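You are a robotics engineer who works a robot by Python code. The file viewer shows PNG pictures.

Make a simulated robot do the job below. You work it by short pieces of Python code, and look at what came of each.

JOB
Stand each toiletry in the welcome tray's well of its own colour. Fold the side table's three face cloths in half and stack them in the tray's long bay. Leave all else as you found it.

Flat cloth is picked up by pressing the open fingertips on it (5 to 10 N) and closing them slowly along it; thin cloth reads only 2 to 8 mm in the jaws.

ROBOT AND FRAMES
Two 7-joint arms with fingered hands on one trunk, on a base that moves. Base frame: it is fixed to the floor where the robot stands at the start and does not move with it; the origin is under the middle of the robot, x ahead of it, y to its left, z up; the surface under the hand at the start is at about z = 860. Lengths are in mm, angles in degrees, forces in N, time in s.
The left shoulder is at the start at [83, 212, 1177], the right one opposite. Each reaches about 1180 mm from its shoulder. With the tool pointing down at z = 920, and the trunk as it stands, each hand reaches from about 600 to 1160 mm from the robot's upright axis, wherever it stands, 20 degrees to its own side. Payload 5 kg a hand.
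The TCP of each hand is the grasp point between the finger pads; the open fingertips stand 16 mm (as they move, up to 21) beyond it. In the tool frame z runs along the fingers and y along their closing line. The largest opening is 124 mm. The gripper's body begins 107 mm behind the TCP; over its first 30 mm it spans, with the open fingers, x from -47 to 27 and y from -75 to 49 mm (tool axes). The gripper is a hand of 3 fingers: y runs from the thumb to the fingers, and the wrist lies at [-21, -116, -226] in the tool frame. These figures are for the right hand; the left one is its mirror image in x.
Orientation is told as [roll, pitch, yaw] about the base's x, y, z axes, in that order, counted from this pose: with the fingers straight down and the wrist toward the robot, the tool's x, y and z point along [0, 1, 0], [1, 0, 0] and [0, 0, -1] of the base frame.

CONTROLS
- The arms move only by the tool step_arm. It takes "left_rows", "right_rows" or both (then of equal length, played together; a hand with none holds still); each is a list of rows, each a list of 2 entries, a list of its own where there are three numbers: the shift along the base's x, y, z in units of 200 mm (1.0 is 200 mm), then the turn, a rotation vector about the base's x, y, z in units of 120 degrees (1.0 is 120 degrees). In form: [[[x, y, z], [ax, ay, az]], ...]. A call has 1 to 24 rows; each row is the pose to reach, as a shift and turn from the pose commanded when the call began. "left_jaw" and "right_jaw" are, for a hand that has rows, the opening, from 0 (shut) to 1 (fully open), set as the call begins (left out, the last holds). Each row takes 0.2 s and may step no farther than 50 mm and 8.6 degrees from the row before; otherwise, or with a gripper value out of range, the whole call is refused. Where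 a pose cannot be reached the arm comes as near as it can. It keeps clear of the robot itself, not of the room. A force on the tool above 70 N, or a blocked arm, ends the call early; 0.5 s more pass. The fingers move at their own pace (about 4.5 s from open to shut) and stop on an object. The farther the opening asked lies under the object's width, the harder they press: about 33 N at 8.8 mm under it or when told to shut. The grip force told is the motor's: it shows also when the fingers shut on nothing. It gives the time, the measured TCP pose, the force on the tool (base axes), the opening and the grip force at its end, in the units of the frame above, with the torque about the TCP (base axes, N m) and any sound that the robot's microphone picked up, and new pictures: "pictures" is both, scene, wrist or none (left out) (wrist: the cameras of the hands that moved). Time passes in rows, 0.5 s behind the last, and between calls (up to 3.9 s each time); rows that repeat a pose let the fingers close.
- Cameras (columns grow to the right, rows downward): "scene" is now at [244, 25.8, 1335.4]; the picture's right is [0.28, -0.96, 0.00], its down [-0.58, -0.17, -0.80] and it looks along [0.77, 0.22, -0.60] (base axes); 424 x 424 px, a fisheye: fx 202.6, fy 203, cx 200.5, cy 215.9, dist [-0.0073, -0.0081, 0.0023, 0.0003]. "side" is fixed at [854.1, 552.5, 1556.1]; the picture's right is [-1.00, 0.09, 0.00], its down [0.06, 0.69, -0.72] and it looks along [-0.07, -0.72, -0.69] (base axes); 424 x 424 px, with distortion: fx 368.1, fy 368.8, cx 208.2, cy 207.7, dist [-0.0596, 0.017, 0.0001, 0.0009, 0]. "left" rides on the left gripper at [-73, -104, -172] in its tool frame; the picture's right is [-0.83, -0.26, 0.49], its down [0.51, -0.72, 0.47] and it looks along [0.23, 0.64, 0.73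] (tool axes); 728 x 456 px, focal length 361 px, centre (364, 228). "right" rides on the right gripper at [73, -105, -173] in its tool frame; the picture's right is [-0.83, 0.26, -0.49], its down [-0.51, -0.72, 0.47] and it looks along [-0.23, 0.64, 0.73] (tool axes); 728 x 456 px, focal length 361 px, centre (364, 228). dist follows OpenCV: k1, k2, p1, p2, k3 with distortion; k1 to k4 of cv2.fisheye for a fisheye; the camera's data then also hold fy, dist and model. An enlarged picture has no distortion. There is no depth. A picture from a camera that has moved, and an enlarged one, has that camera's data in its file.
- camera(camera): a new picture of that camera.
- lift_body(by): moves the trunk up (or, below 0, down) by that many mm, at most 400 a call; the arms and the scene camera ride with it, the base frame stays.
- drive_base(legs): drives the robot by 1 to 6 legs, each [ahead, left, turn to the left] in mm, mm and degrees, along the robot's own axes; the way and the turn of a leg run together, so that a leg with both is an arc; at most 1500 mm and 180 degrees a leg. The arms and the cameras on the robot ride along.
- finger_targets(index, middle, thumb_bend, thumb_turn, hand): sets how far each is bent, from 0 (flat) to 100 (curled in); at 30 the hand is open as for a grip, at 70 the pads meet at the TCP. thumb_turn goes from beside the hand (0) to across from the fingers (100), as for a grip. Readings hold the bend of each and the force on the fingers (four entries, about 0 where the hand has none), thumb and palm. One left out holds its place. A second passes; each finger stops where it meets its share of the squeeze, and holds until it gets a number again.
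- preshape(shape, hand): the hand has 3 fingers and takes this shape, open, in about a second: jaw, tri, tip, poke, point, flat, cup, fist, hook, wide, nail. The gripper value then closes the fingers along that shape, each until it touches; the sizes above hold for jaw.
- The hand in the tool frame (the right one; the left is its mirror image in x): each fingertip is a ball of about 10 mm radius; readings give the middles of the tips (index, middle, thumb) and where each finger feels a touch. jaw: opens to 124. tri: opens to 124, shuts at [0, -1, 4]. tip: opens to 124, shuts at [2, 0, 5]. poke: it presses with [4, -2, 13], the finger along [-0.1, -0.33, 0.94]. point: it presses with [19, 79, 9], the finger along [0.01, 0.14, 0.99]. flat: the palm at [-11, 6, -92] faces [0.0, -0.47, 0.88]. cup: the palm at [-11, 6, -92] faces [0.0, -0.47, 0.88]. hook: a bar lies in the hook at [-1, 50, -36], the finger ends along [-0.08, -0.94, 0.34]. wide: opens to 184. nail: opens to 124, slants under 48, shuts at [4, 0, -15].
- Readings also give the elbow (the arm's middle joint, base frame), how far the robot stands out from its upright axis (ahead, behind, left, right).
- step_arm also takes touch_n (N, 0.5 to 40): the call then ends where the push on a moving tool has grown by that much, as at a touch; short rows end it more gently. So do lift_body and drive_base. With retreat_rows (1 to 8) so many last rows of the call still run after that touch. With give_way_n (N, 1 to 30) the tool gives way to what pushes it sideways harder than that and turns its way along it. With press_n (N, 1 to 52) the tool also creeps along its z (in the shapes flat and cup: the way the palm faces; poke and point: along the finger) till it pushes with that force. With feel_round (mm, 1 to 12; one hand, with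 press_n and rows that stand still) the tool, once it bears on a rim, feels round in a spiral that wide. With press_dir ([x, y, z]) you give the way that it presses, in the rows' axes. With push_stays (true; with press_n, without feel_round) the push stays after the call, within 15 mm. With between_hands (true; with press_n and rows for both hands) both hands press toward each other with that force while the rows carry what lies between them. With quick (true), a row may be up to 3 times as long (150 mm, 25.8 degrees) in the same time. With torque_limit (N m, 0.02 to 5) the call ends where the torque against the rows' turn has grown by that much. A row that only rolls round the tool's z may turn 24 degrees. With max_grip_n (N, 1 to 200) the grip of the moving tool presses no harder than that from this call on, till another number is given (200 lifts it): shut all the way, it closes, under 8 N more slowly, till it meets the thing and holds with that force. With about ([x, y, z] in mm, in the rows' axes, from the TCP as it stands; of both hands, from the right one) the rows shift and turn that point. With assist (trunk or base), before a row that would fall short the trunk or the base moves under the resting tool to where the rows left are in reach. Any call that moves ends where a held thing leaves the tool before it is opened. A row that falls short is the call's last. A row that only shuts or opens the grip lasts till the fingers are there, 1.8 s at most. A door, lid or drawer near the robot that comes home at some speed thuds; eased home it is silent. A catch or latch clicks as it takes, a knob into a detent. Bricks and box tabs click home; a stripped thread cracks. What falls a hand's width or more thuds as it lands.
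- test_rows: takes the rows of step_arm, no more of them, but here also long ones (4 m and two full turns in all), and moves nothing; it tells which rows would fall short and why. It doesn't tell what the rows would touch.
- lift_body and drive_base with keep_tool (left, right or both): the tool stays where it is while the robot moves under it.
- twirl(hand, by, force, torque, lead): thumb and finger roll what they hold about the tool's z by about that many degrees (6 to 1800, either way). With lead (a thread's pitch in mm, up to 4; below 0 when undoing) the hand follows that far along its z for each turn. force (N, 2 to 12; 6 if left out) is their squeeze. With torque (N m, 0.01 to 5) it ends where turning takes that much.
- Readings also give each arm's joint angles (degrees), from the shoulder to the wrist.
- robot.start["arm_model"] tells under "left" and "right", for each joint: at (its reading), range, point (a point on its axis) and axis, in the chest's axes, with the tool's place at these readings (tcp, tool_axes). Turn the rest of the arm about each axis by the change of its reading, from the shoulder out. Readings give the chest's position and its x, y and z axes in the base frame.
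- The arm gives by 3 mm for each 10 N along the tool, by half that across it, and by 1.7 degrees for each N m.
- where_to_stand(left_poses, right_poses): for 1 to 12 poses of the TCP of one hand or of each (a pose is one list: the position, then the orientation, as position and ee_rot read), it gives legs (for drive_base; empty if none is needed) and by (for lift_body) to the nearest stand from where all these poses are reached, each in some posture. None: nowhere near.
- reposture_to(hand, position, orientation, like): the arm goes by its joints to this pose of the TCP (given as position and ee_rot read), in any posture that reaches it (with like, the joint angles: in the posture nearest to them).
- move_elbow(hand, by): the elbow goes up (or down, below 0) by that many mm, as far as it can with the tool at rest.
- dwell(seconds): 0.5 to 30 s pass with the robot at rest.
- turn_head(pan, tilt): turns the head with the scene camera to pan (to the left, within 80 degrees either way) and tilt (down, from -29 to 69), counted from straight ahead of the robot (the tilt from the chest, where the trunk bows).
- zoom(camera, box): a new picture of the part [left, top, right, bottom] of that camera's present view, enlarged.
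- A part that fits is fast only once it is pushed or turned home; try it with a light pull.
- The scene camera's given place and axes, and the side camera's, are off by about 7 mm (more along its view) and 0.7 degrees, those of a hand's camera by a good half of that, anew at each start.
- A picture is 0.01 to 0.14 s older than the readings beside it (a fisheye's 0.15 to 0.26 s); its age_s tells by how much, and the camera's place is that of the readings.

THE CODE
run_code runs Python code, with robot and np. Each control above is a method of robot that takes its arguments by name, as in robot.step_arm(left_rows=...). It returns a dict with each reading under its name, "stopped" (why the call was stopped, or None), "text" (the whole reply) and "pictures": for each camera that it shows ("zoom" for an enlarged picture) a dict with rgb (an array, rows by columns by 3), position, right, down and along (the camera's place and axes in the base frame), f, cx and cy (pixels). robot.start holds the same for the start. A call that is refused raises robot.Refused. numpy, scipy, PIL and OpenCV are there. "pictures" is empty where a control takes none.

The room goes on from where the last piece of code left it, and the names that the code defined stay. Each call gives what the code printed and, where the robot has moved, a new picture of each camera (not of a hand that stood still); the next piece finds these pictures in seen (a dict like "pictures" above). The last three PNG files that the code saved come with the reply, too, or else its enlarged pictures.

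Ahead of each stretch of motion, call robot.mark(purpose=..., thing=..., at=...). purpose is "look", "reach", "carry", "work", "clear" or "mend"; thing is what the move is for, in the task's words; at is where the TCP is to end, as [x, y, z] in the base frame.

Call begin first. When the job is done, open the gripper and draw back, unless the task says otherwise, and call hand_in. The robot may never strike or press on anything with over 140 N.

Request:
begin()

```text
The code runs in /workdir/runs/start0.
t: 0.0
left_position: [621.2, 286.2, 1011.6]
left_ee_rot: [0.0, 0.0, -0.5]
left_contact_force: [0.0, 0.0, 0.0]
left_moment: [0.0, 0.0, 0.0]
left_opening: 123.6
left_grip_force: 0.1
left_shape: jaw
left_bend: [30.0, 30.0, 30.0, 97.0]
left_finger forces: [0.1, 0.0, 0.0, 0.0, 0.0, 0.1]
left_fingertips: [[-9.2, 71.5, 3.5], [16.6, 70.8, 5.8], [0.1, -72.5, 2.1]]
left_joint angles: [70.2, 54.1, -18.2, 132.6, 53.4, -103.2, 44.2]
left_elbow: [291.0, 593.0, 973.0]
right_position: [630.6, -282.9, 1112.6]
right_ee_rot: [0.0, -0.5, 0.3]
right_contact_force: [0.0, 0.0, 0.0]
right_moment: [0.0, 0.0, 0.0]
right_opening: 123.7
right_grip_force: 0.0
right_shape: jaw
right_bend: [30.0, 30.0, 30.0, 97.0]
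right_finger forces: [0.0, 0.0, 0.1, 0.0, 0.0, 0.1]
right_fingertips: [[8.9, 72.0, 3.4], [-15.4, 72.1, 4.8], [0.6, -71.9, 1.7]]
right_joint angles: [100.1, 64.1, -41.3, 128.1, -111.6, 97.8, -128.0]
right_elbow: [307.9, -632.2, 1118.9]
trunk travel left (down, up): [-372.0, 192.0]
robot x, y, heading: [-0.4, -1.1, -0.2]
stands out: [730.0, 280.0, 690.0, 720.0]
chest position: [66.2, 0.1, 1187.8]
chest axes: [[0.8534, 0.0, -0.5213], [0.0, 1.0, 0.0], [0.5213, 0.0, 0.8534]]
head pan, tilt: [16.0, 37.1]
at 0 s; pictures: scene, right, left, side
```

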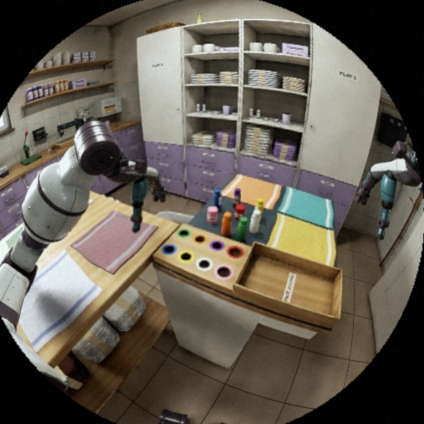

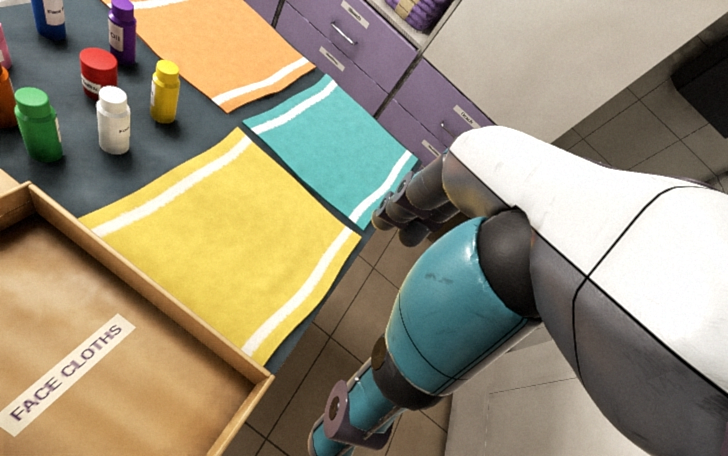

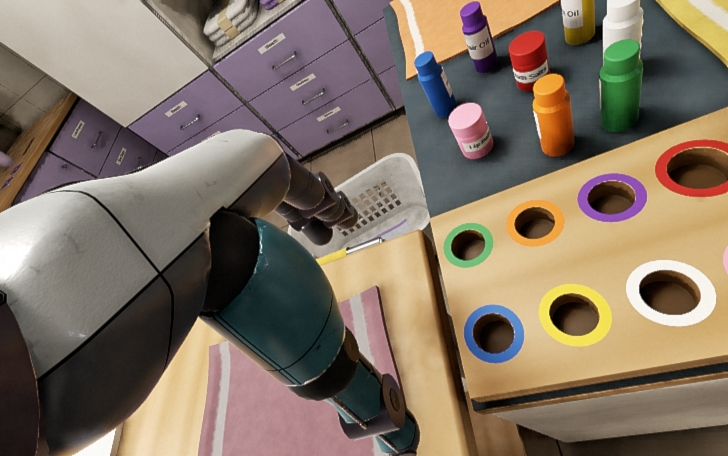

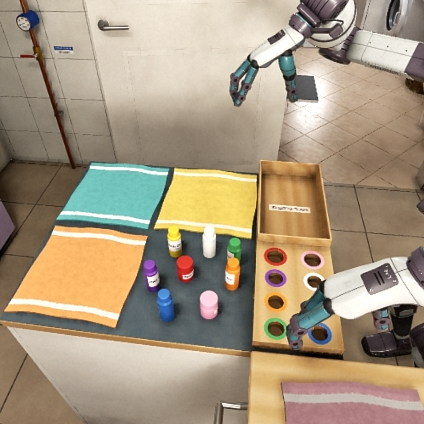

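```python
import numpy as np, cv2, json
from PIL import Image
print(robot.start.keys())
for k,v in robot.start['pictures'].items():
    print(k,{a:(b if a!='rgb' else b.shape) for a,b in v.items()})
print(robot.start['arm_model'])
z1=robot.zoom(camera='side',box=[130,200,350,380])
z2=robot.zoom(camera='scene',box=[140,150,360,340])
z3=robot.zoom(camera='scene',box=[0,170,200,400])
for z in (z1,z2,z3):
    print({a:(b if a!='rgb' else b.shape) for a,b in z['pictures']['zoom'].items()})
```

```text
dict_keys(['stopped', 'text', 't', 'left_position', 'left_ee_rot', 'left_contact_force', 'left_moment', 'left_opening', 'left_grip_force', 'left_shape', 'left_bend', 'left_finger forces', 'left_fingertips', 'left_joint angles', 'left_elbow', 'right_position', 'right_ee_rot', 'right_contact_force', 'right_moment', 'right_opening', 'right_grip_force', 'right_shape', 'right_bend', 'right_finger forces', 'right_fingertips', 'right_joint angles', 'right_elbow', 'trunk travel left (down, up)', 'robot x, y, heading', 'stands out', 'chest position', 'chest axes', 'head pan, tilt', 'pictures', 'arm_model'])
scene {'position': array([ 244. ,   25.8, 1335.4]), 'right': array([ 0.2756, -0.9613,  0.    ]), 'down': array([-0.5797, -0.1662, -0.7977]), 'along': array([ 0.7668,  0.2198, -0.6031]), 'f': 202.6, 'cx': 200.5, 'cy': 215.9, 'fy': 203.0, 'dist': array([-0.0073, -0.0081,  0.0023,  0.0003]), 'model': 'fisheye', 'age_s': 0.22, 'rgb': (424, 424, 3)}
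right {'position': array([ 523.3, -210.1, 1283.9]), 'right': array([ 0.2624, -0.8299,  0.4925]), 'down': array([-0.7154, -0.5097, -0.4779]), 'along': array([ 0.6476, -0.2269, -0.7274]), 'f': 360.6, 'cx': 364.0, 'cy': 228.0, 'age_s': 0.05, 'rgb': (456, 728, 3)}
left {'position': array([ 516.1,  213.4, 1184.1]), 'right': array([-0.2689, -0.8269, -0.4939]), 'down': array([-0.717 ,  0.5143, -0.4706]), 'along': array([ 0.6431,  0.2276, -0.7311]), 'f': 360.6, 'cx': 364.0, 'cy': 228.0, 'age_s': 0.049, 'rgb': (456, 728, 3)}
side {'position': array([ 854.1,  552.5, 1556.1]), 'right': array([-0.9958,  0.0919,  0.    ]), 'down': array([ 0.0637,  0.6904, -0.7206]), 'along': array([-0.0662, -0.7176, -0.6933]), 'f': 368.1, 'cx': 208.2, 'cy': 207.7, 'fy': 368.8, 'dist': array([-0.0596,  0.017 ,  0.0001,  0.0009,  0.    ]), 'model': 'radial', 'age_s': 0.05, 'rgb': (424, 424, 3)}
{'left': {'at': [70.2, 54.12, -18.15, 132.56, 53.4, -103.2, 44.18], 'range': [[-66.0, 170.0], [-23.0, 147.0], [-147.0, 147.0], [2.0, 144.0], [-164.0, 164.0], [-115.0, 115.0], [-172.0, 172.0]], 'point': [[20.0, 127.9, 0.0], [20.0, 211.7, 0.0], [99.1, 328.0, -28.5], [303.9, 592.8, -66.0], [337.6, 513.3, 51.6], [349.3, 308.4, 270.7], [400.5, 308.1, 250.5]], 'axis': [[0.0, -1.0, 0.0], [0.3388, 0.0, 0.9409], [-0.5514, -0.8102, 0.1985], [0.6188, -0.5569, -0.554], [-0.0391, 0.6825, -0.7299], [-0.2608, -0.7121, -0.6519], [-0.9302, 0.0047, 0.3671]], 'slides': [False, False, False, False, False, False, False], 'tcp': [565.7, 286.2, 138.7], 'tool_axes': [[0.007, 1.0, 0.005], [0.8529, -0.0086, 0.522], [0.522, 0.0006, -0.853]]}, 'right': {'at': [100.14, 64.06, -41.28, 128.13, -111.58, 97.8, -128.02], 'range': [[-66.0, 170.0], [-23.0, 147.0], [-147.0, 147.0], [2.0, 144.0], [-164.0, 164.0], [-115.0, 115.0], [-172.0, 172.0]], 'point':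 [[20.0, -128.0, 0.0], [20.0, -211.7, 0.0], [81.8, -340.8, 11.1], [242.2, -631.6, 67.2], [277.0, -540.0, 175.2], [303.8, -305.1, 360.3], [355.1, -304.9, 340.5]], 'axis': [[0.0, -1.0, 0.0], [0.1761, 0.0, -0.9844], [0.4306, -0.8993, 0.077], [-0.7814, -0.3287, 0.5304], [0.0894, 0.7823, 0.6165], [-0.2869, 0.6129, -0.7362], [0.9328, 0.0039, -0.3603]], 'slides': [False, False, False, False, False, False, False], 'tcp': [521.1, -283.0, 229.9], 'tool_axes': [[-0.0051, 1.0, -0.0022], [0.8491, 0.0054, 0.5282], [0.5282, 0.0008, -0.8491]]}}
{'position': array([ 854.1,  552.5, 1556.1]), 'right': array([-0.9958,  0.0919,  0.    ]), 'down': array([ 0.0637,  0.6904, -0.7206]), 'along': array([-0.0662, -0.7176, -0.6933]), 'f': 697.1, 'cx': 150.4, 'cy': 53.2, 'age_s': 0.05, 'rgb': (424, 424, 3)}
{'position': array([ 244. ,   25.8, 1335.4]), 'right': array([ 0.2756, -0.9613,  0.    ]), 'down': array([-0.5797, -0.1662, -0.7977]), 'along': array([ 0.7668,  0.2198, -0.6031]), 'f': 262.5, 'cx': 93.7, 'cy': 141.7, 'age_s': 0.22, 'rgb': (424, 424, 3)}
{'position': array([ 244. ,   25.8, 1335.4]), 'right': array([ 0.2756, -0.9613,  0.    ]), 'down': array([-0.5797, -0.1662, -0.7977]), 'along': array([ 0.7668,  0.2198, -0.6031]), 'f': 168.6, 'cx': 361.5, 'cy': 62.2, 'age_s': 0.22, 'rgb': (424, 424, 3)}
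at 0 s; pictures: 002_zoom.png, 003_zoom.png, 004_zoom.png
```

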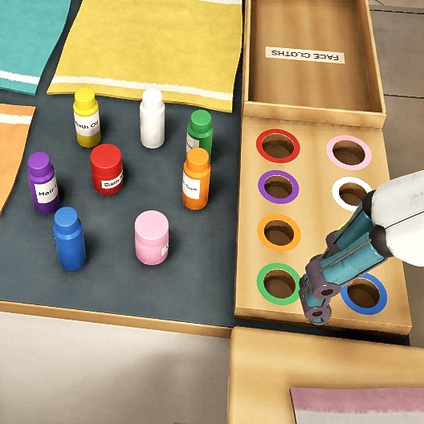

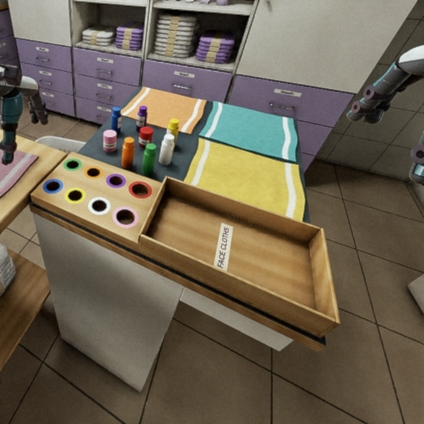

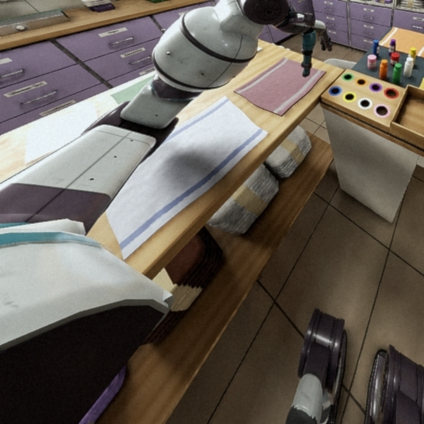

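```python
import os
print(os.getcwd(), os.listdir('.'))
S0=robot.start['pictures']
def ray(c,u,v):
    m=c.get('model')
    fx=c['f']; fy=c.get('fy',fx)
    K=np.array([[fx,0,c['cx']],[0,fy,c['cy']],[0,0,1.]])
    p=np.array([[[u,v]]],float)
    if m=='fisheye':
        x,y=cv2.fisheye.undistortPoints(p,K,np.array(c['dist']))[0,0]
    elif m=='radial':
        x,y=cv2.undistortPoints(p,K,np.array(c['dist']))[0,0]
    else:
        x,y=(u-c['cx'])/fx,(v-c['cy'])/fy
    d=np.array(c['right'])*x+np.array(c['down'])*y+np.array(c['along'])
    return np.array(c['position'],float),d/np.linalg.norm(d)
def proj(c,P):
    P=np.atleast_2d(np.array(P,float))-np.array(c['position'])
    Q=np.stack([P@c['right'],P@c['down'],P@c['along']],1)
    m=c.get('model'); fx=c['f']; fy=c.get('fy',fx)
    K=np.array([[fx,0,c['cx']],[0,fy,c['cy']],[0,0,1.]])
    if m=='fisheye':
        r=cv2.fisheye.projectPoints(Q[:,None,:],np.zeros(3),np.zeros(3),K,np.array(c['dist']))[0][:,0]
    elif m=='radial':
        r=cv2.projectPoints(Q,np.zeros(3),np.zeros(3),K,np.array(c['dist']))[0][:,0]
    else:
        r=np.stack([Q[:,0]/Q[:,2]*fx+c['cx'],Q[:,1]/Q[:,2]*fy+c['cy']],1)
    return r
def onz(c,u,v,z):
    o,d=ray(c,u,v); return o+d*(z-o[2])/d[2]
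def tri(obs):
    A=np.zeros((3,3));b=np.zeros(3);R=[]
    for c,u,v in obs:
        o,d=ray(c,u,v);M=np.eye(3)-np.outer(d,d);A+=M;b+=M@o;R.append((o,M))
    p=np.linalg.solve(A,b)
    return p,[float(np.linalg.norm(M@(p-o))) for o,M in R]
def Z(cam,box):
    return robot.zoom(camera=cam,box=box)['pictures']['zoom']
def show(c,name,s=2,grid=50,pts=None):
    im=cv2.resize(np.ascontiguousarray(c['rgb']),None,fx=s,fy=s,interpolation=cv2.INTER_CUBIC)
    h,w=c['rgb'].shape[:2]
    if grid:
        for x in range(0,w,grid):
            X=int((x+.5)*s-.5)
            cv2.line(im,(X,0),(X,8),(255,0,0),1);cv2.putText(im,str(x),(X+2,18),cv2.FONT_HERSHEY_SIMPLEX,.4,(255,0,0),1)
        for y in range(0,h,grid):
            Y=int((y+.5)*s-.5)
            cv2.line(im,(0,Y),(8,Y),(255,0,0),1);cv2.putText(im,str(y),(10,Y+4),cv2.FONT_HERSHEY_SIMPLEX,.4,(255,0,0),1)
    if pts is not None:
        for u,v in proj(c,pts):
            cv2.drawMarker(im,(int(round((u+.5)*s-.5)),int(round((v+.5)*s-.5))),(255,0,255),cv2.MARKER_CROSS,7,1)
    Image.fromarray(im).save(name)
zs_b=Z('side',[135,215,255,335])
zl_b=Z('left',[400,0,680,175])
zr_b=Z('right',[0,0,280,175])
show(zs_b,'a.png');show(zl_b,'b.png');show(zr_b,'c.png')
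for z in (zs_b,zl_b,zr_b): print(z['rgb'].shape,z['f'],z['cx'],z['cy'])
```

```text
/workdir/runs/start0 ['now.json', '.link', '.new', '.mark', '.shown', 'printed.txt', 'pics']
(424, 424, 3) 1289.4 258.9 -25.6
(456, 728, 3) 937.5 -93.6 592.8
(456, 728, 3) 937.5 946.4 592.8
at 0 s; pictures: a.png, b.png, c.png
```

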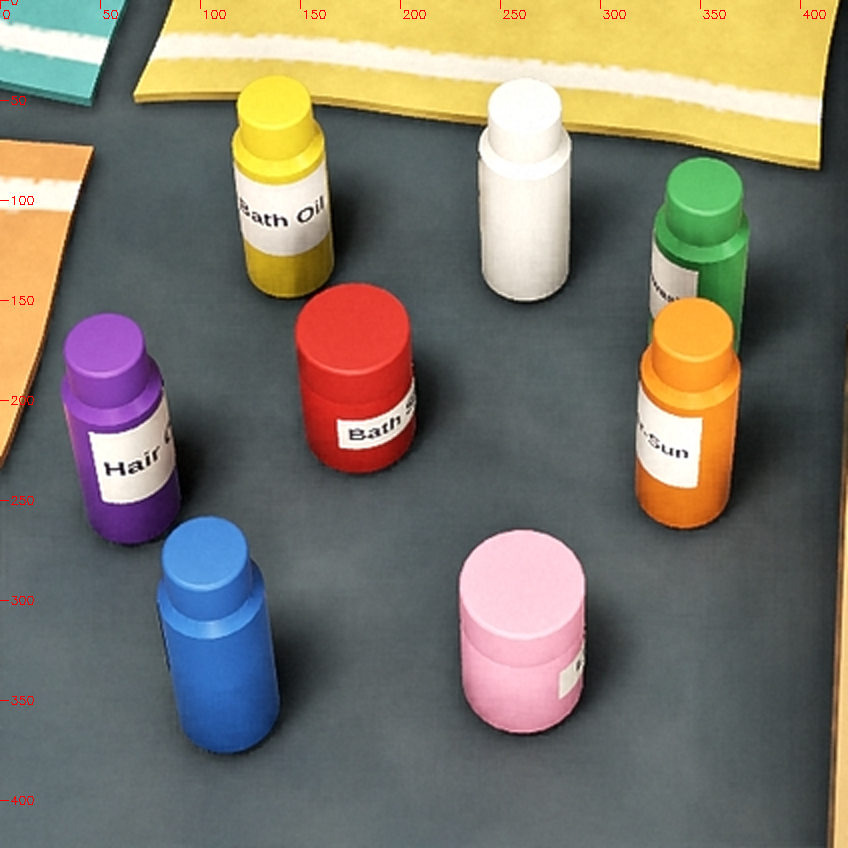

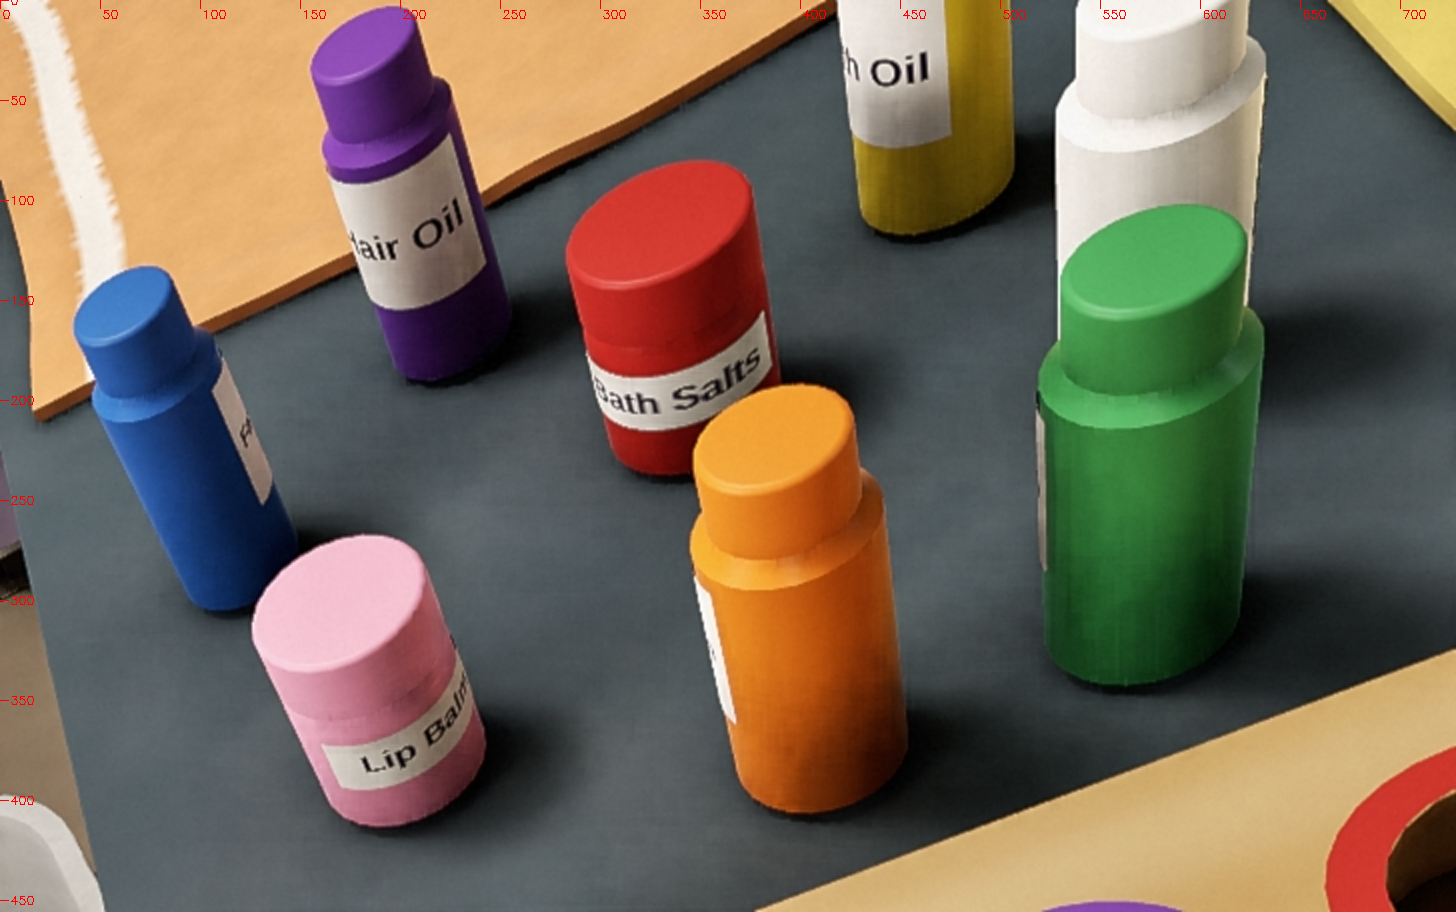

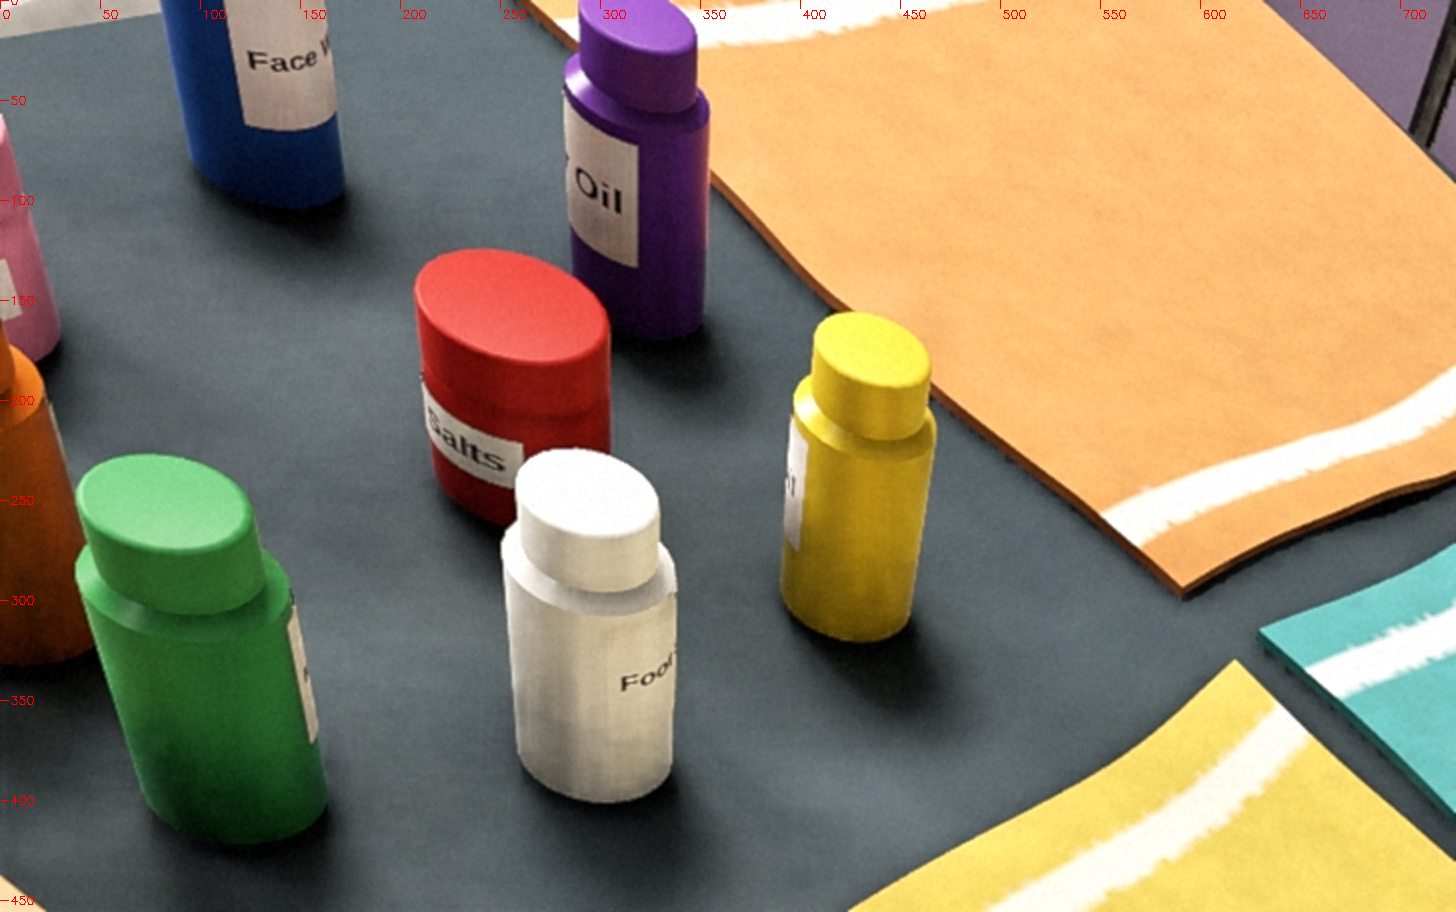

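```python
zs_w=Z('side',[240,235,360,355])
zl_w=Z('left',[408,130,728,420])
zc_w=Z('scene',[150,180,275,305])
show(zs_w,'a.png');show(zl_w,'b.png');show(zc_w,'c.png')
for z in (zs_w,zl_w,zc_w): print(z['rgb'].shape,z['f'],z['cx'],z['cy'])
```

```text
(424, 424, 3) 1273.3 -110.2 -94.0
(456, 728, 3) 567.0 155.6 154.1
(424, 424, 3) 615.3 168.0 116.9
at 0 s; pictures: a.png, b.png, c.png
```

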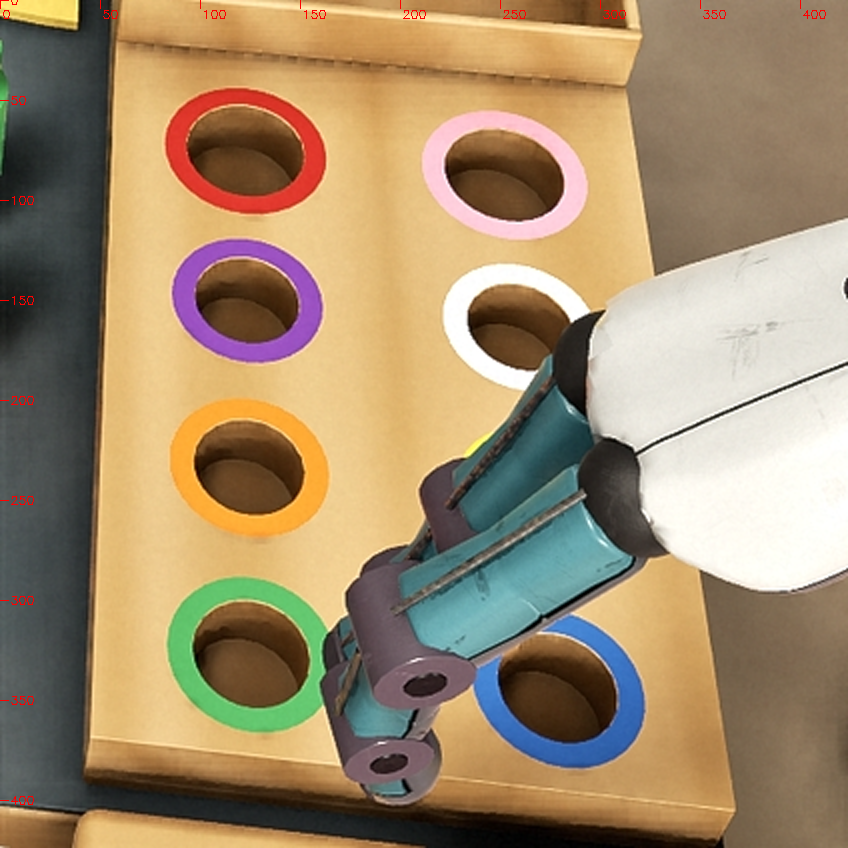

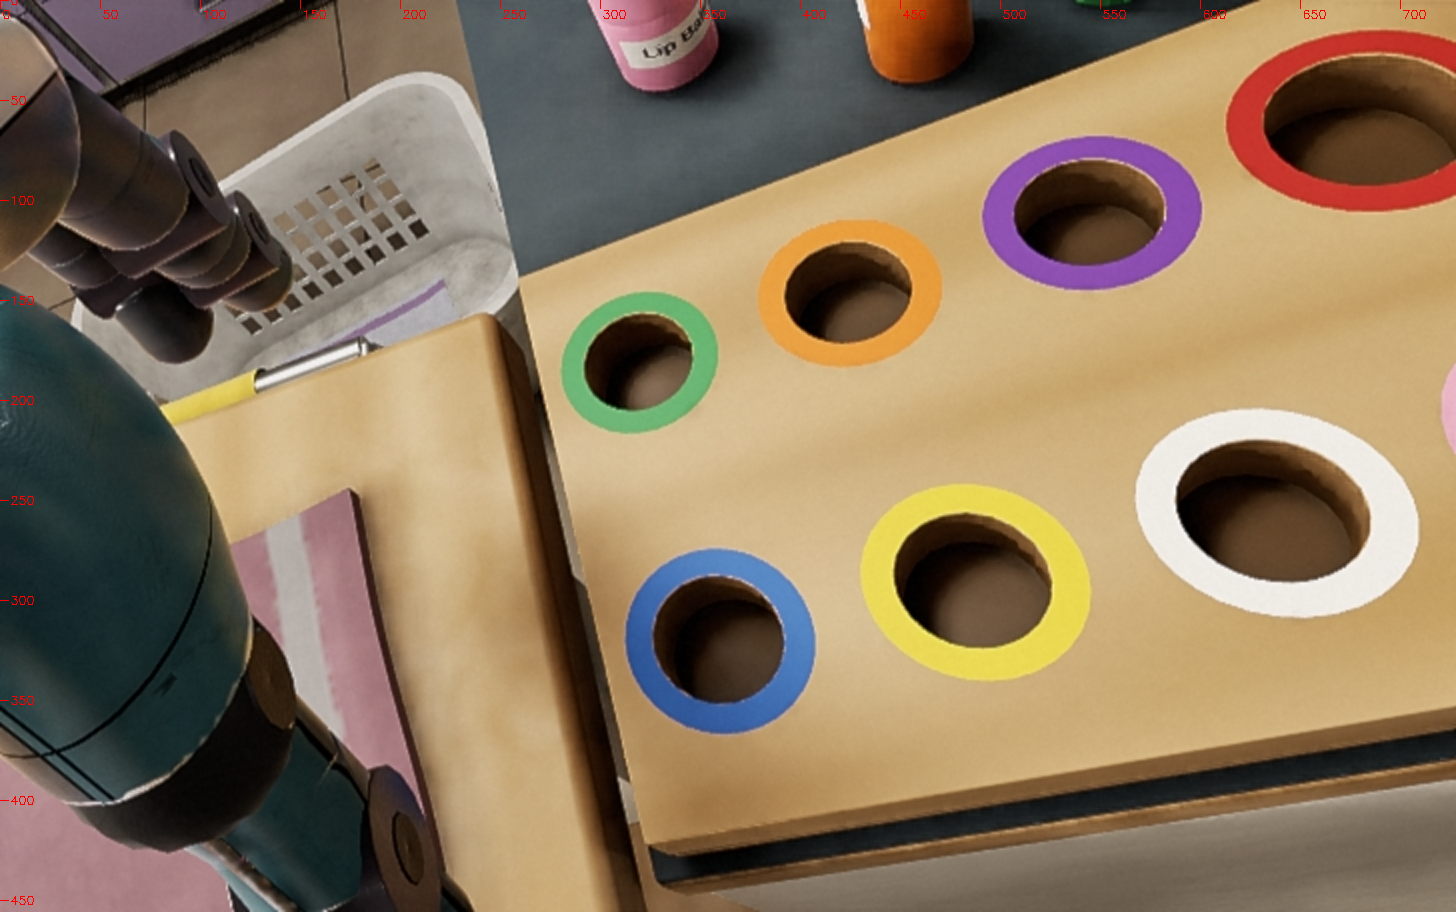

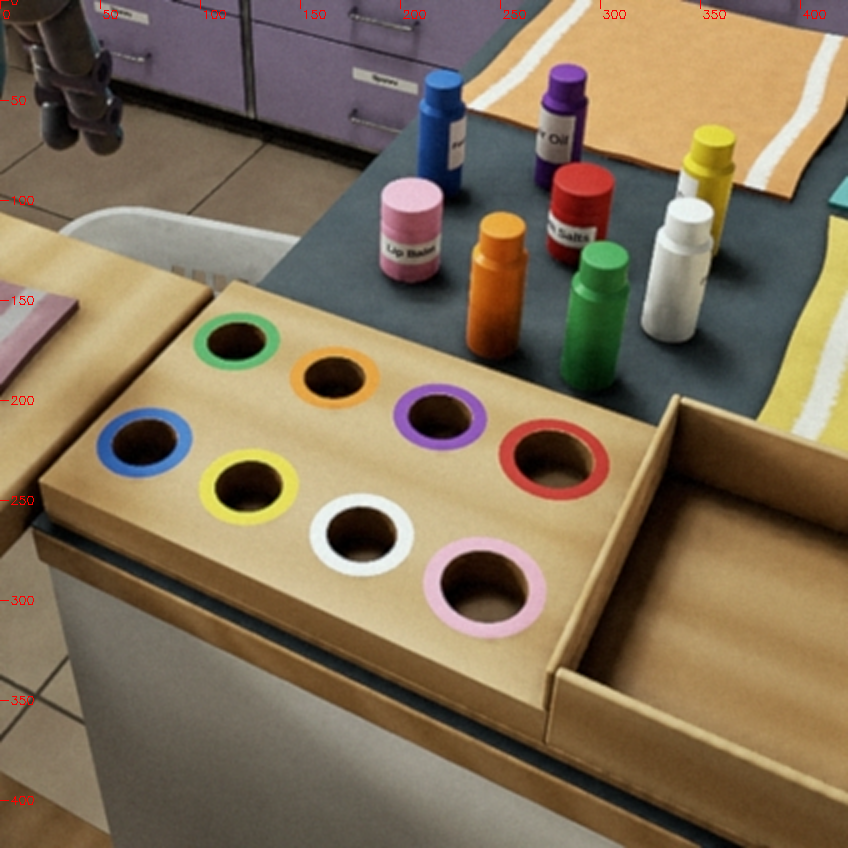

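```python
zs_c=Z('side',[0,150,180,335])
zs_y=Z('side',[150,140,340,260])
show(zs_c,'a.png');show(zs_y,'b.png')
R0=robot.camera(camera='right')['pictures']['right']
show(R0,'c.png')
for z in (zs_c,zs_y): print(z['rgb'].shape,z['f'],z['cx'],z['cy'])
```

```text
(424, 424, 3) 825.5 483.2 131.8
(424, 424, 3) 815.6 129.4 229.2
at 0 s; pictures: a.png, b.png, c.png
```

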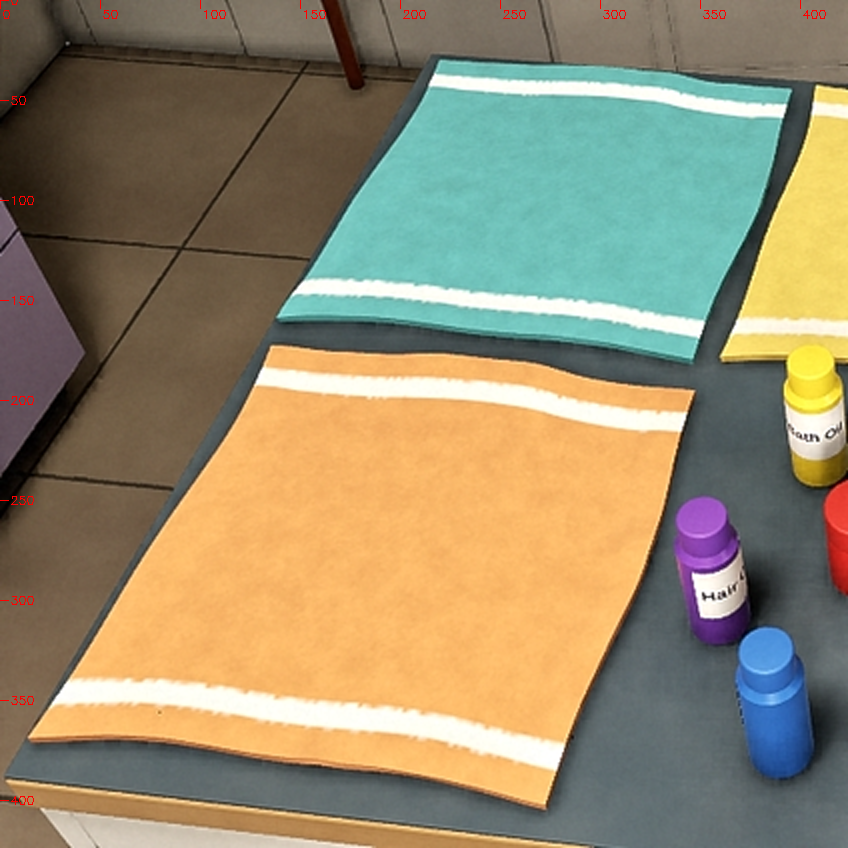

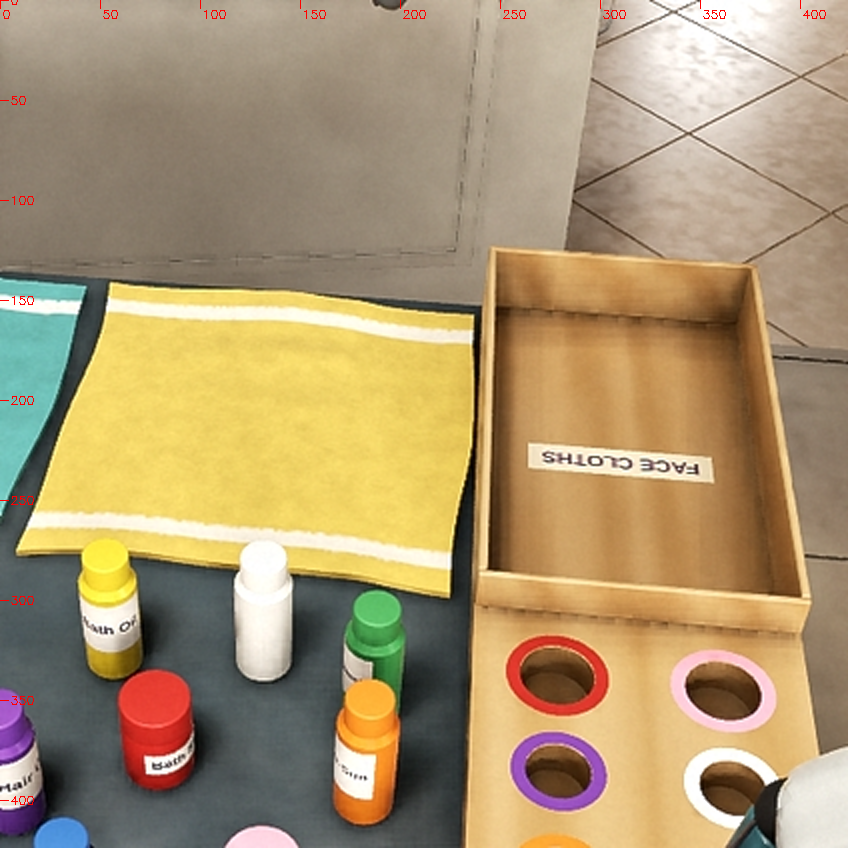

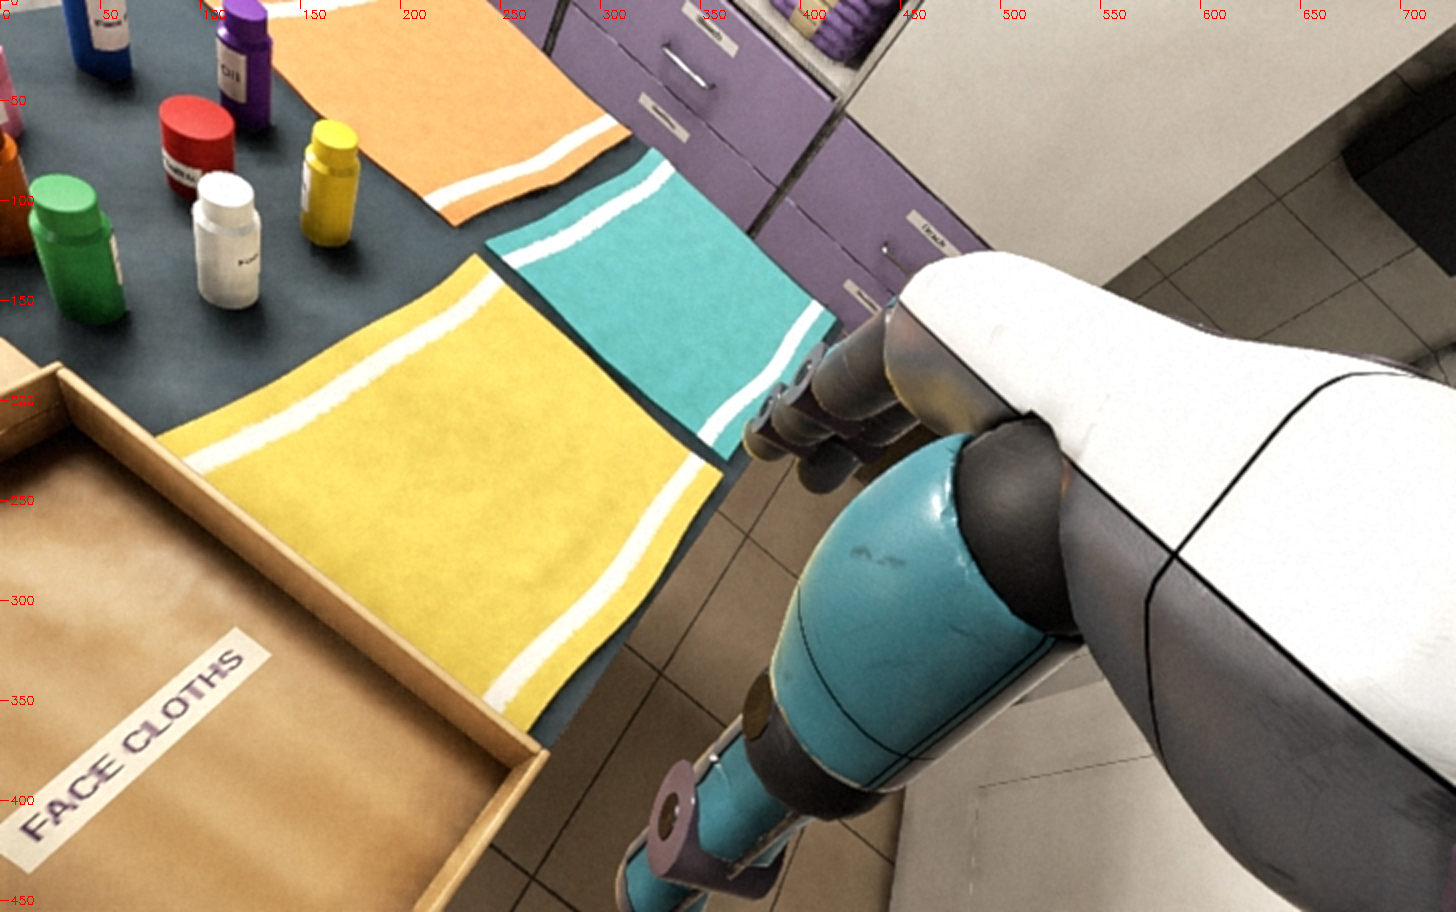

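```python
from scipy.optimize import least_squares
from scipy.spatial.transform import Rotation as Rot
def h(X,Y,s=2): return ((X+.5)/s-.5,(Y+.5)/s-.5)
# (camera id, picture, X,Y in 2x)
OB={
'yel':[('side',zs_b,276,103),('right',zr_b,872,348),('scene',zc_w,714,137)],
'whi':[('side',zs_b,526,106),('right',zr_b,587,491),('scene',zc_w,690,210)],
'gre':[('side',zs_b,705,186),('right',zr_b,165,501),('left',zl_b,1155,261),('scene',zc_w,604,255)],
'ora':[('side',zs_b,694,329),('left',zl_b,774,438),('scene',zc_w,503,225)],
'red':[('side',zs_b,353,327),('right',zr_b,512,304),('left',zl_b,660,223),('scene',zc_w,583,179)],
'pur':[('side',zs_b,105,345),('left',zl_b,365,45),('scene',zc_w,568,73)],
'blu':[('side',zs_b,205,552),('left',zl_b,124,305),('scene',zc_w,444,79)],
'pin':[('side',zs_b,522,583),('left',zl_b,339,603),('scene',zc_w,412,193)],
'w_red':[('side',zs_w,246,150),('left',zl_w,1377,121),('scene',zc_w,554,459)],
'w_pur':[('side',zs_w,247,300),('left',zl_w,1091,213),('scene',zc_w,440,416)],
'w_ora':[('side',zs_w,249,467),('left',zl_w,849,293),('scene',zc_w,335,377)],
'w_gre':[('side',zs_w,251,653),('left',zl_w,639,362),('scene',zc_w,237,341)],
'w_pin':[('side',zs_w,505,174),('scene',zc_w,485,587)],
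'w_whi':[('side',zs_w,522,327),('left',zl_w,1274,511),('scene',zc_w,362,534)],
'w_yel':[('left',zl_w,974,581),('scene',zc_w,249,486)],
'w_blu':[('side',zs_w,558,690),('left',zl_w,719,640),('scene',zc_w,145,442)],
't_fl':[('side',zs_w,91,736),('left',zl_w,519,278),('scene',zc_w,234,281)],
't_nl':[('side',zs_w,735,810),('left',zl_w,648,843),('scene',zc_w,41,481)],
'b_fl':[('side',zs_y,478,574),('right',R0,57,363),('scene',zc_w,677,396)],
'b_fr':[('side',zs_y,491,248),('right',R0,548,752)],
'b_nl':[('side',zs_y,811,602),('scene',zc_w,553,669)],
'o_nr':[('side',zs_b,93,147),('right',zr_b,1184,589),('scene',zc_w,795,195)],
'o_nl':[('side',zs_c,546,805),('left',zl_b,34,412)],
'o_fr':[('side',zs_c,271,346),('right',R0,630,132)],
't_nl2':[('side',zs_b,91,97),('right',zr_b,1260,630)],
't_fl2':[('side',zs_c,277,318),('right',R0,653,148)],
't_fr2':[('side',zs_c,439,59),('right',R0,836,317)],
't_nr2':[('side',zs_c,791,89),('right',R0,727,459)],
'y_fl':[('side',zs_b,135,95),('right',zr_b,1235,660)],
'y_fr':[('side',zs_y,111,283),('right',R0,722,473)],
'lab1':[('side',zs_y,529,443),('right',R0,271,655)],
'lab2':[('side',zs_y,528,468),('right',R0,237,627)],
'lab3':[('side',zs_y,712,457),('right',R0,29,873)],
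}
for k,o in OB.items():
    p,r=tri([(c,*h(X,Y)) for _,c,X,Y in o]); print(k,p.round(1),np.round(r,1))
def adj(c,d):
    c=dict(c);R=Rot.from_rotvec(np.radians(d[3:])).as_matrix()
    c['position']=np.array(c['position'])+d[:3]
    for k in('right','down','along'): c[k]=R@np.array(c[k])
    return c
names=list(OB);cams=['side','scene','left','right'];sg={'side':(5,.5),'scene':(5,.5),'left':(3.5,.3),'right':(3.5,.3)}
P0=np.array([tri([(c,*h(X,Y)) for _,c,X,Y in OB[k]])[0] for k in names])
def res(x):
    D={c:x[6*i:6*i+6] for i,c in enumerate(cams)};P=x[24:].reshape(-1,3);r=[]
    for i,k in enumerate(names):
        for cn,c,X,Y in OB[k]:
            r+=list((proj(adj(c,D[cn]),P[i])[0]-h(X,Y))/0.7)
    for c in cams: r+=list(D[c][:3]/sg[c][0])+list(D[c][3:]/sg[c][1])
    wz=np.array([P[i,2] for i,k in enumerate(names) if k.startswith('w_')]); r+=list((wz-wz.mean())/0.5)
    cz=np.array([P[i,2] for i,k in enumerate(names) if k[:2] in('o_','y_') or k.endswith('2') and k[0]=='t']); r+=list((cz-cz.mean())/1.)
    return np.array(r)
sol=least_squares(res,np.r_[np.zeros(24),P0.ravel()],loss='soft_l1')
D={c:sol.x[6*i:6*i+6] for i,c in enumerate(cams)};PT=dict(zip(names,sol.x[24:].reshape(-1,3)))
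print(np.sqrt(np.mean(sol.fun**2)))
for c in D: print(c,D[c].round(2))
for k in PT: print(k,PT[k].round(1))
```

```text
yel [879.8 -15.8 948.7] [2.3 2.3 4.1]
whi [800.3  -6.8 949.4] [2.5 2.8 4.5]
gre [748.3  33.6 946.3] [1.  1.1 7.  7.3]
ora [759.9  87.8 946.8] [0.8 6.8 7.1]
red [859.6  54.2 916.4] [0.1 0.9 6.2 6.7]
pur [933.5  75.1 944.2] [1.  5.8 6.5]
blu [904.4 148.9 944.5] [1.1 5.6 6.5]
pin [816.7 148.9 916.6] [1.2 6.2 7.3]
w_red [653.7  41.8 894.5] [0.8 7.4 7.5]
w_pur [666.8 100.  895. ] [0.9 6.6 7.3]
w_ora [679.4 157.5 895. ] [1.4 5.7 7.1]
w_gre [692.1 214.8 894.9] [2.1 4.7 6.7]
w_pin [574.   58.1 898.5] [3.8 3.8]
w_whi [585.8 118.7 896.9] [1.6 6.  7.1]
w_yel [599.9 175.4 895.8] [5.7 5.7]
w_blu [611.4 233.3 896.4] [3.1 3.5 6.5]
t_fl [740.9 233.7 893.3] [2.3 4.1 6.4]
t_nl [576.2 270.4 896.8] [3.9 2.1 6. ]
b_fl [686.9 -11.7 920.9] [2.8 3.1 4.6]
b_fr [ 624.5 -289.9  918.9] [0.5 0.5]
b_nl [523.9  25.5 924.8] [4.4 4.4]
o_nr [948.8 -75.6 870.7] [4.2 3.4 7. ]
o_nl [1009.8  168.2  860.9] [0.7 0.7]
o_fr [1190.  -127.3  869.9] [0.1 0.1]
t_nl2 [950.  -97.  867.9] [0.1 0.1]
t_fl2 [1193.  -153.2  867.5] [0.9 0.9]
t_fr2 [1132.5 -396.   868.9] [0.4 0.4]
t_nr2 [ 890.8 -339.6  868.3] [0.4 0.4]
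y_fl [934.3 -97.2 867.3] [0.1 0.1]
y_fr [ 873.5 -338.8  870.5] [0.1 0.1]
lab1 [ 623.3 -154.2  872.1] [0.1 0.1]
lab2 [ 628.4 -133.5  871.3] [0. 0.]
lab3 [ 517.  -131.1  873.2] [0.8 0.8]
0.5016669357996799
side [ 1.29  1.27 -4.45 -0.1  -0.27 -0.25]
scene [-8.91 -0.15 -4.34  0.69 -0.08 -0.  ]
left [ 0.04 -1.23  7.29  0.03  0.13  0.38]
right [ 1.63  0.64  0.08  0.08  0.22 -0.24]
yel [881.7 -14.1 943.7]
whi [801.9  -4.8 943.6]
gre [750.   34.7 943.6]
ora [761.5  89.7 944.2]
red [861.7  55.7 914.3]
pur [934.3  77.8 943.8]
blu [905.7 151.9 944. ]
pin [818.5 151.5 914.1]
w_red [654.2  42.1 889.6]
w_pur [668.  101.  889.8]
w_ora [681.1 159.5 889.8]
w_gre [694.2 217.8 890. ]
w_pin [573.1  60.7 889.7]
w_whi [586.1 119.5 890. ]
w_yel [599.2 177.8 889.9]
w_blu [612.4 236.4 889.8]
t_fl [743.1 237.2 890.1]
t_nl [576.7 274.3 890. ]
b_fl [687.6  -8.9 914.2]
b_fr [ 625.2 -289.9  914.1]
b_nl [522.4  27.3 915.4]
o_nr [950.4 -73.7 864.3]
o_nl [1011.3  170.9  865.3]
o_fr [1192.1 -129.7  866.1]
t_nl2 [951.7 -97.1 865.2]
t_fl2 [1194.1 -154.6  865.1]
t_fr2 [1133.2 -398.3  865.5]
t_nr2 [ 891.5 -340.3  865.2]
y_fl [936.  -97.3 864.7]
y_fr [ 874.5 -340.2  866. ]
lab1 [ 624.6 -152.8  867.8]
lab2 [ 629.8 -132.1  867.2]
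lab3 [ 518.  -129.2  868.3]
at 0 s; pictures: none, as the robot has not moved
```

```python
TH=np.radians(-12.65); A_=np.array([np.cos(TH),np.sin(TH),0]); L_=np.array([-np.sin(TH),np.cos(TH),0])
def T(a,l,z): return A_*a+L_*l+np.array([0,0,z])
def toT(p): p=np.array(p,float); return np.stack([p@A_,p@L_,p[...,2]],-1)
def ortho(c,x0,x1,y0,y1,z,res=0.25,tray=True):
    # top view; up = ahead, left = left
    xs=np.arange(x1,x0,-res);ys=np.arange(y1,y0,-res)
    X,Y=np.meshgrid(xs,ys,indexing='ij')
    P=(X[...,None]*A_+Y[...,None]*L_+np.array([0,0,z])) if tray else np.stack([X,Y,np.full_like(X,z)],-1)
    uv=proj(c,P.reshape(-1,3)).reshape(*X.shape,2).astype(np.float32)
    return cv2.remap(np.ascontiguousarray(c['rgb']),uv[...,0],uv[...,1],cv2.INTER_CUBIC),xs,ys
def ringfit(c,p,z=890,r0=14,r1=24):
    # inner edge and outer edge of ring from radial colour gradient
    c0=np.array(p[:2],float); im=c['rgb'].astype(np.float32)
    for it in range(3):
        th=np.linspace(0,2*np.pi,72,endpoint=False); rs=np.arange(r0,r1,.1)
        P=np.stack([c0[0]+np.outer(np.cos(th),rs),c0[1]+np.outer(np.sin(th),rs),np.full((72,len(rs)),z)],-1)
        uv=proj(c,P.reshape(-1,3)).reshape(72,-1,2).astype(np.float32)
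        v=cv2.remap(im,uv[...,0],uv[...,1],cv2.INTER_LINEAR)
        g=np.linalg.norm(v[:,6:]-v[:,:-6],axis=2); r=rs[3:-3][g.argmax(1)]
        pts=c0+np.stack([r*np.cos(th),r*np.sin(th)],1)
        s=least_squares(lambda x:np.linalg.norm(pts-x[:2],axis=1)-x[2],[*c0,np.median(r)],loss='cauchy',f_scale=.3)
        c0=s.x[:2]
    return s.x,np.median(np.abs(s.fun))
for k in PT:
    if k.startswith('w_'):
        for cn,c in(('side',zs_w),('left',zl_w),('scene',zc_w)):
            x,e=ringfit(adj(c,D[cn]),PT[k],r0=13,r1=23 if k in('w_red','w_pin') else 21)
            print(k,cn,x.round(1),round(e,2),end=' | ')
        print(toT(PT[k]).round(1))
def circ(p,r,z,n=24):
    th=np.linspace(0,2*np.pi,n,endpoint=False); return np.stack([p[0]+r*np.cos(th),p[1]+r*np.sin(th),np.full(n,z)],1)
pts=[]
for k in['yel','whi','gre','ora','pur','blu']: pts+=[circ(PT[k],11.5,944),circ(PT[k],15,860),circ(PT[k],15,924)]
for k in['red','pin']: pts+=[circ(PT[k],18,914),circ(PT[k],18,860)]
pts=np.vstack(pts)
show(adj(zs_b,D['side']),'a.png',pts=pts);show(adj(zl_b,D['left']),'b.png',pts=pts)
for k in PT: print(k,toT(PT[k]).round(1))
```

```text
w_red side [655.3  42.2  19.2] 0.21 | w_red left [655.6  43.4  18.8] 0.12 | w_red scene [654.6  43.1  18.6] 0.2 | [629.1 184.4 889.6]
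w_pur side [668.4 101.1  15.9] 0.11 | w_pur left [668.7 101.7  16. ] 0.06 | w_pur scene [667.8 101.4  15.7] 0.23 | [629.7 244.9 889.8]
w_ora side [681.3 159.3  16. ] 0.12 | w_ora left [681.8 160.   16. ] 0.1 | w_ora scene [681.2 159.9  15.7] 0.19 | [629.6 304.8 889.8]
w_gre side [694.3 217.7  16. ] 0.09 | w_gre left [694.8 218.3  16. ] 0.1 | w_gre scene [694.2 218.4  15.6] 0.19 | [629.6 364.5 890. ]
w_pin side [573.7  60.8  19. ] 0.14 | w_pin left [573.1  60.7  13.3] 0.0 | w_pin scene [573.1  61.4  18.9] 0.15 | [545.9 184.7 889.7]
w_whi side [586.7 118.9  15.9] 0.15 | w_whi left [587.  119.9  16. ] 0.05 | w_whi scene [586.4 119.9  15.8] 0.14 | [545.7 244.9 890. ]
w_yel side [602.6 174.2  17.4] 1.44 | w_yel left [600.1 178.3  16. ] 0.07 | w_yel scene [599.6 178.5  15.8] 0.15 | [545.7 304.7 889.9]
w_blu side [612.6 235.8  16.1] 0.18 | w_blu left [613.1 236.6  16. ] 0.07 | w_blu scene [612.6 236.9  15.7] 0.17 | [545.8 364.8 889.8]
yel [863.4 179.3 943.7]
whi [783.5 171.  943.6]
gre [724.2 198.1 943.6]
ora [723.3 254.3 944.2]
red [828.5 243.  914.3]
pur [894.6 280.5 943.8]
blu [850.4 346.6 944. ]
pin [765.4 327.  914.1]
w_red [629.1 184.4 889.6]
w_pur [629.7 244.9 889.8]
w_ora [629.6 304.8 889.8]
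w_gre [629.6 364.5 890. ]
w_pin [545.9 184.7 889.7]
w_whi [545.7 244.9 890. ]
w_yel [545.7 304.7 889.9]
w_blu [545.8 364.8 889.8]
t_fl [673.1 394.1 890.1]
t_nl [502.6 394.  890. ]
b_fl [672.9 141.9 914.2]
b_fr [ 673.5 -146.   914.1]
b_nl [503.7 141.  915.4]
o_nr [943.5 136.2 864.3]
o_nl [949.3 388.2 865.3]
o_fr [1191.6  134.5  866.1]
t_nl2 [949.9 113.7 865.2]
t_fl2 [1199.   110.7  865.1]
t_fr2 [1192.9 -140.5  865.5]
t_nr2 [ 944.4 -136.8  865.2]
y_fl [934.6 110.  864.7]
y_fr [ 927.8 -140.4  866. ]
lab1 [642.9 -12.3 867.8]
lab2 [643.5   9.1 867.2]
lab3 [533.7 -12.7 868.3]
at 0 s; pictures: a.png, b.png
```

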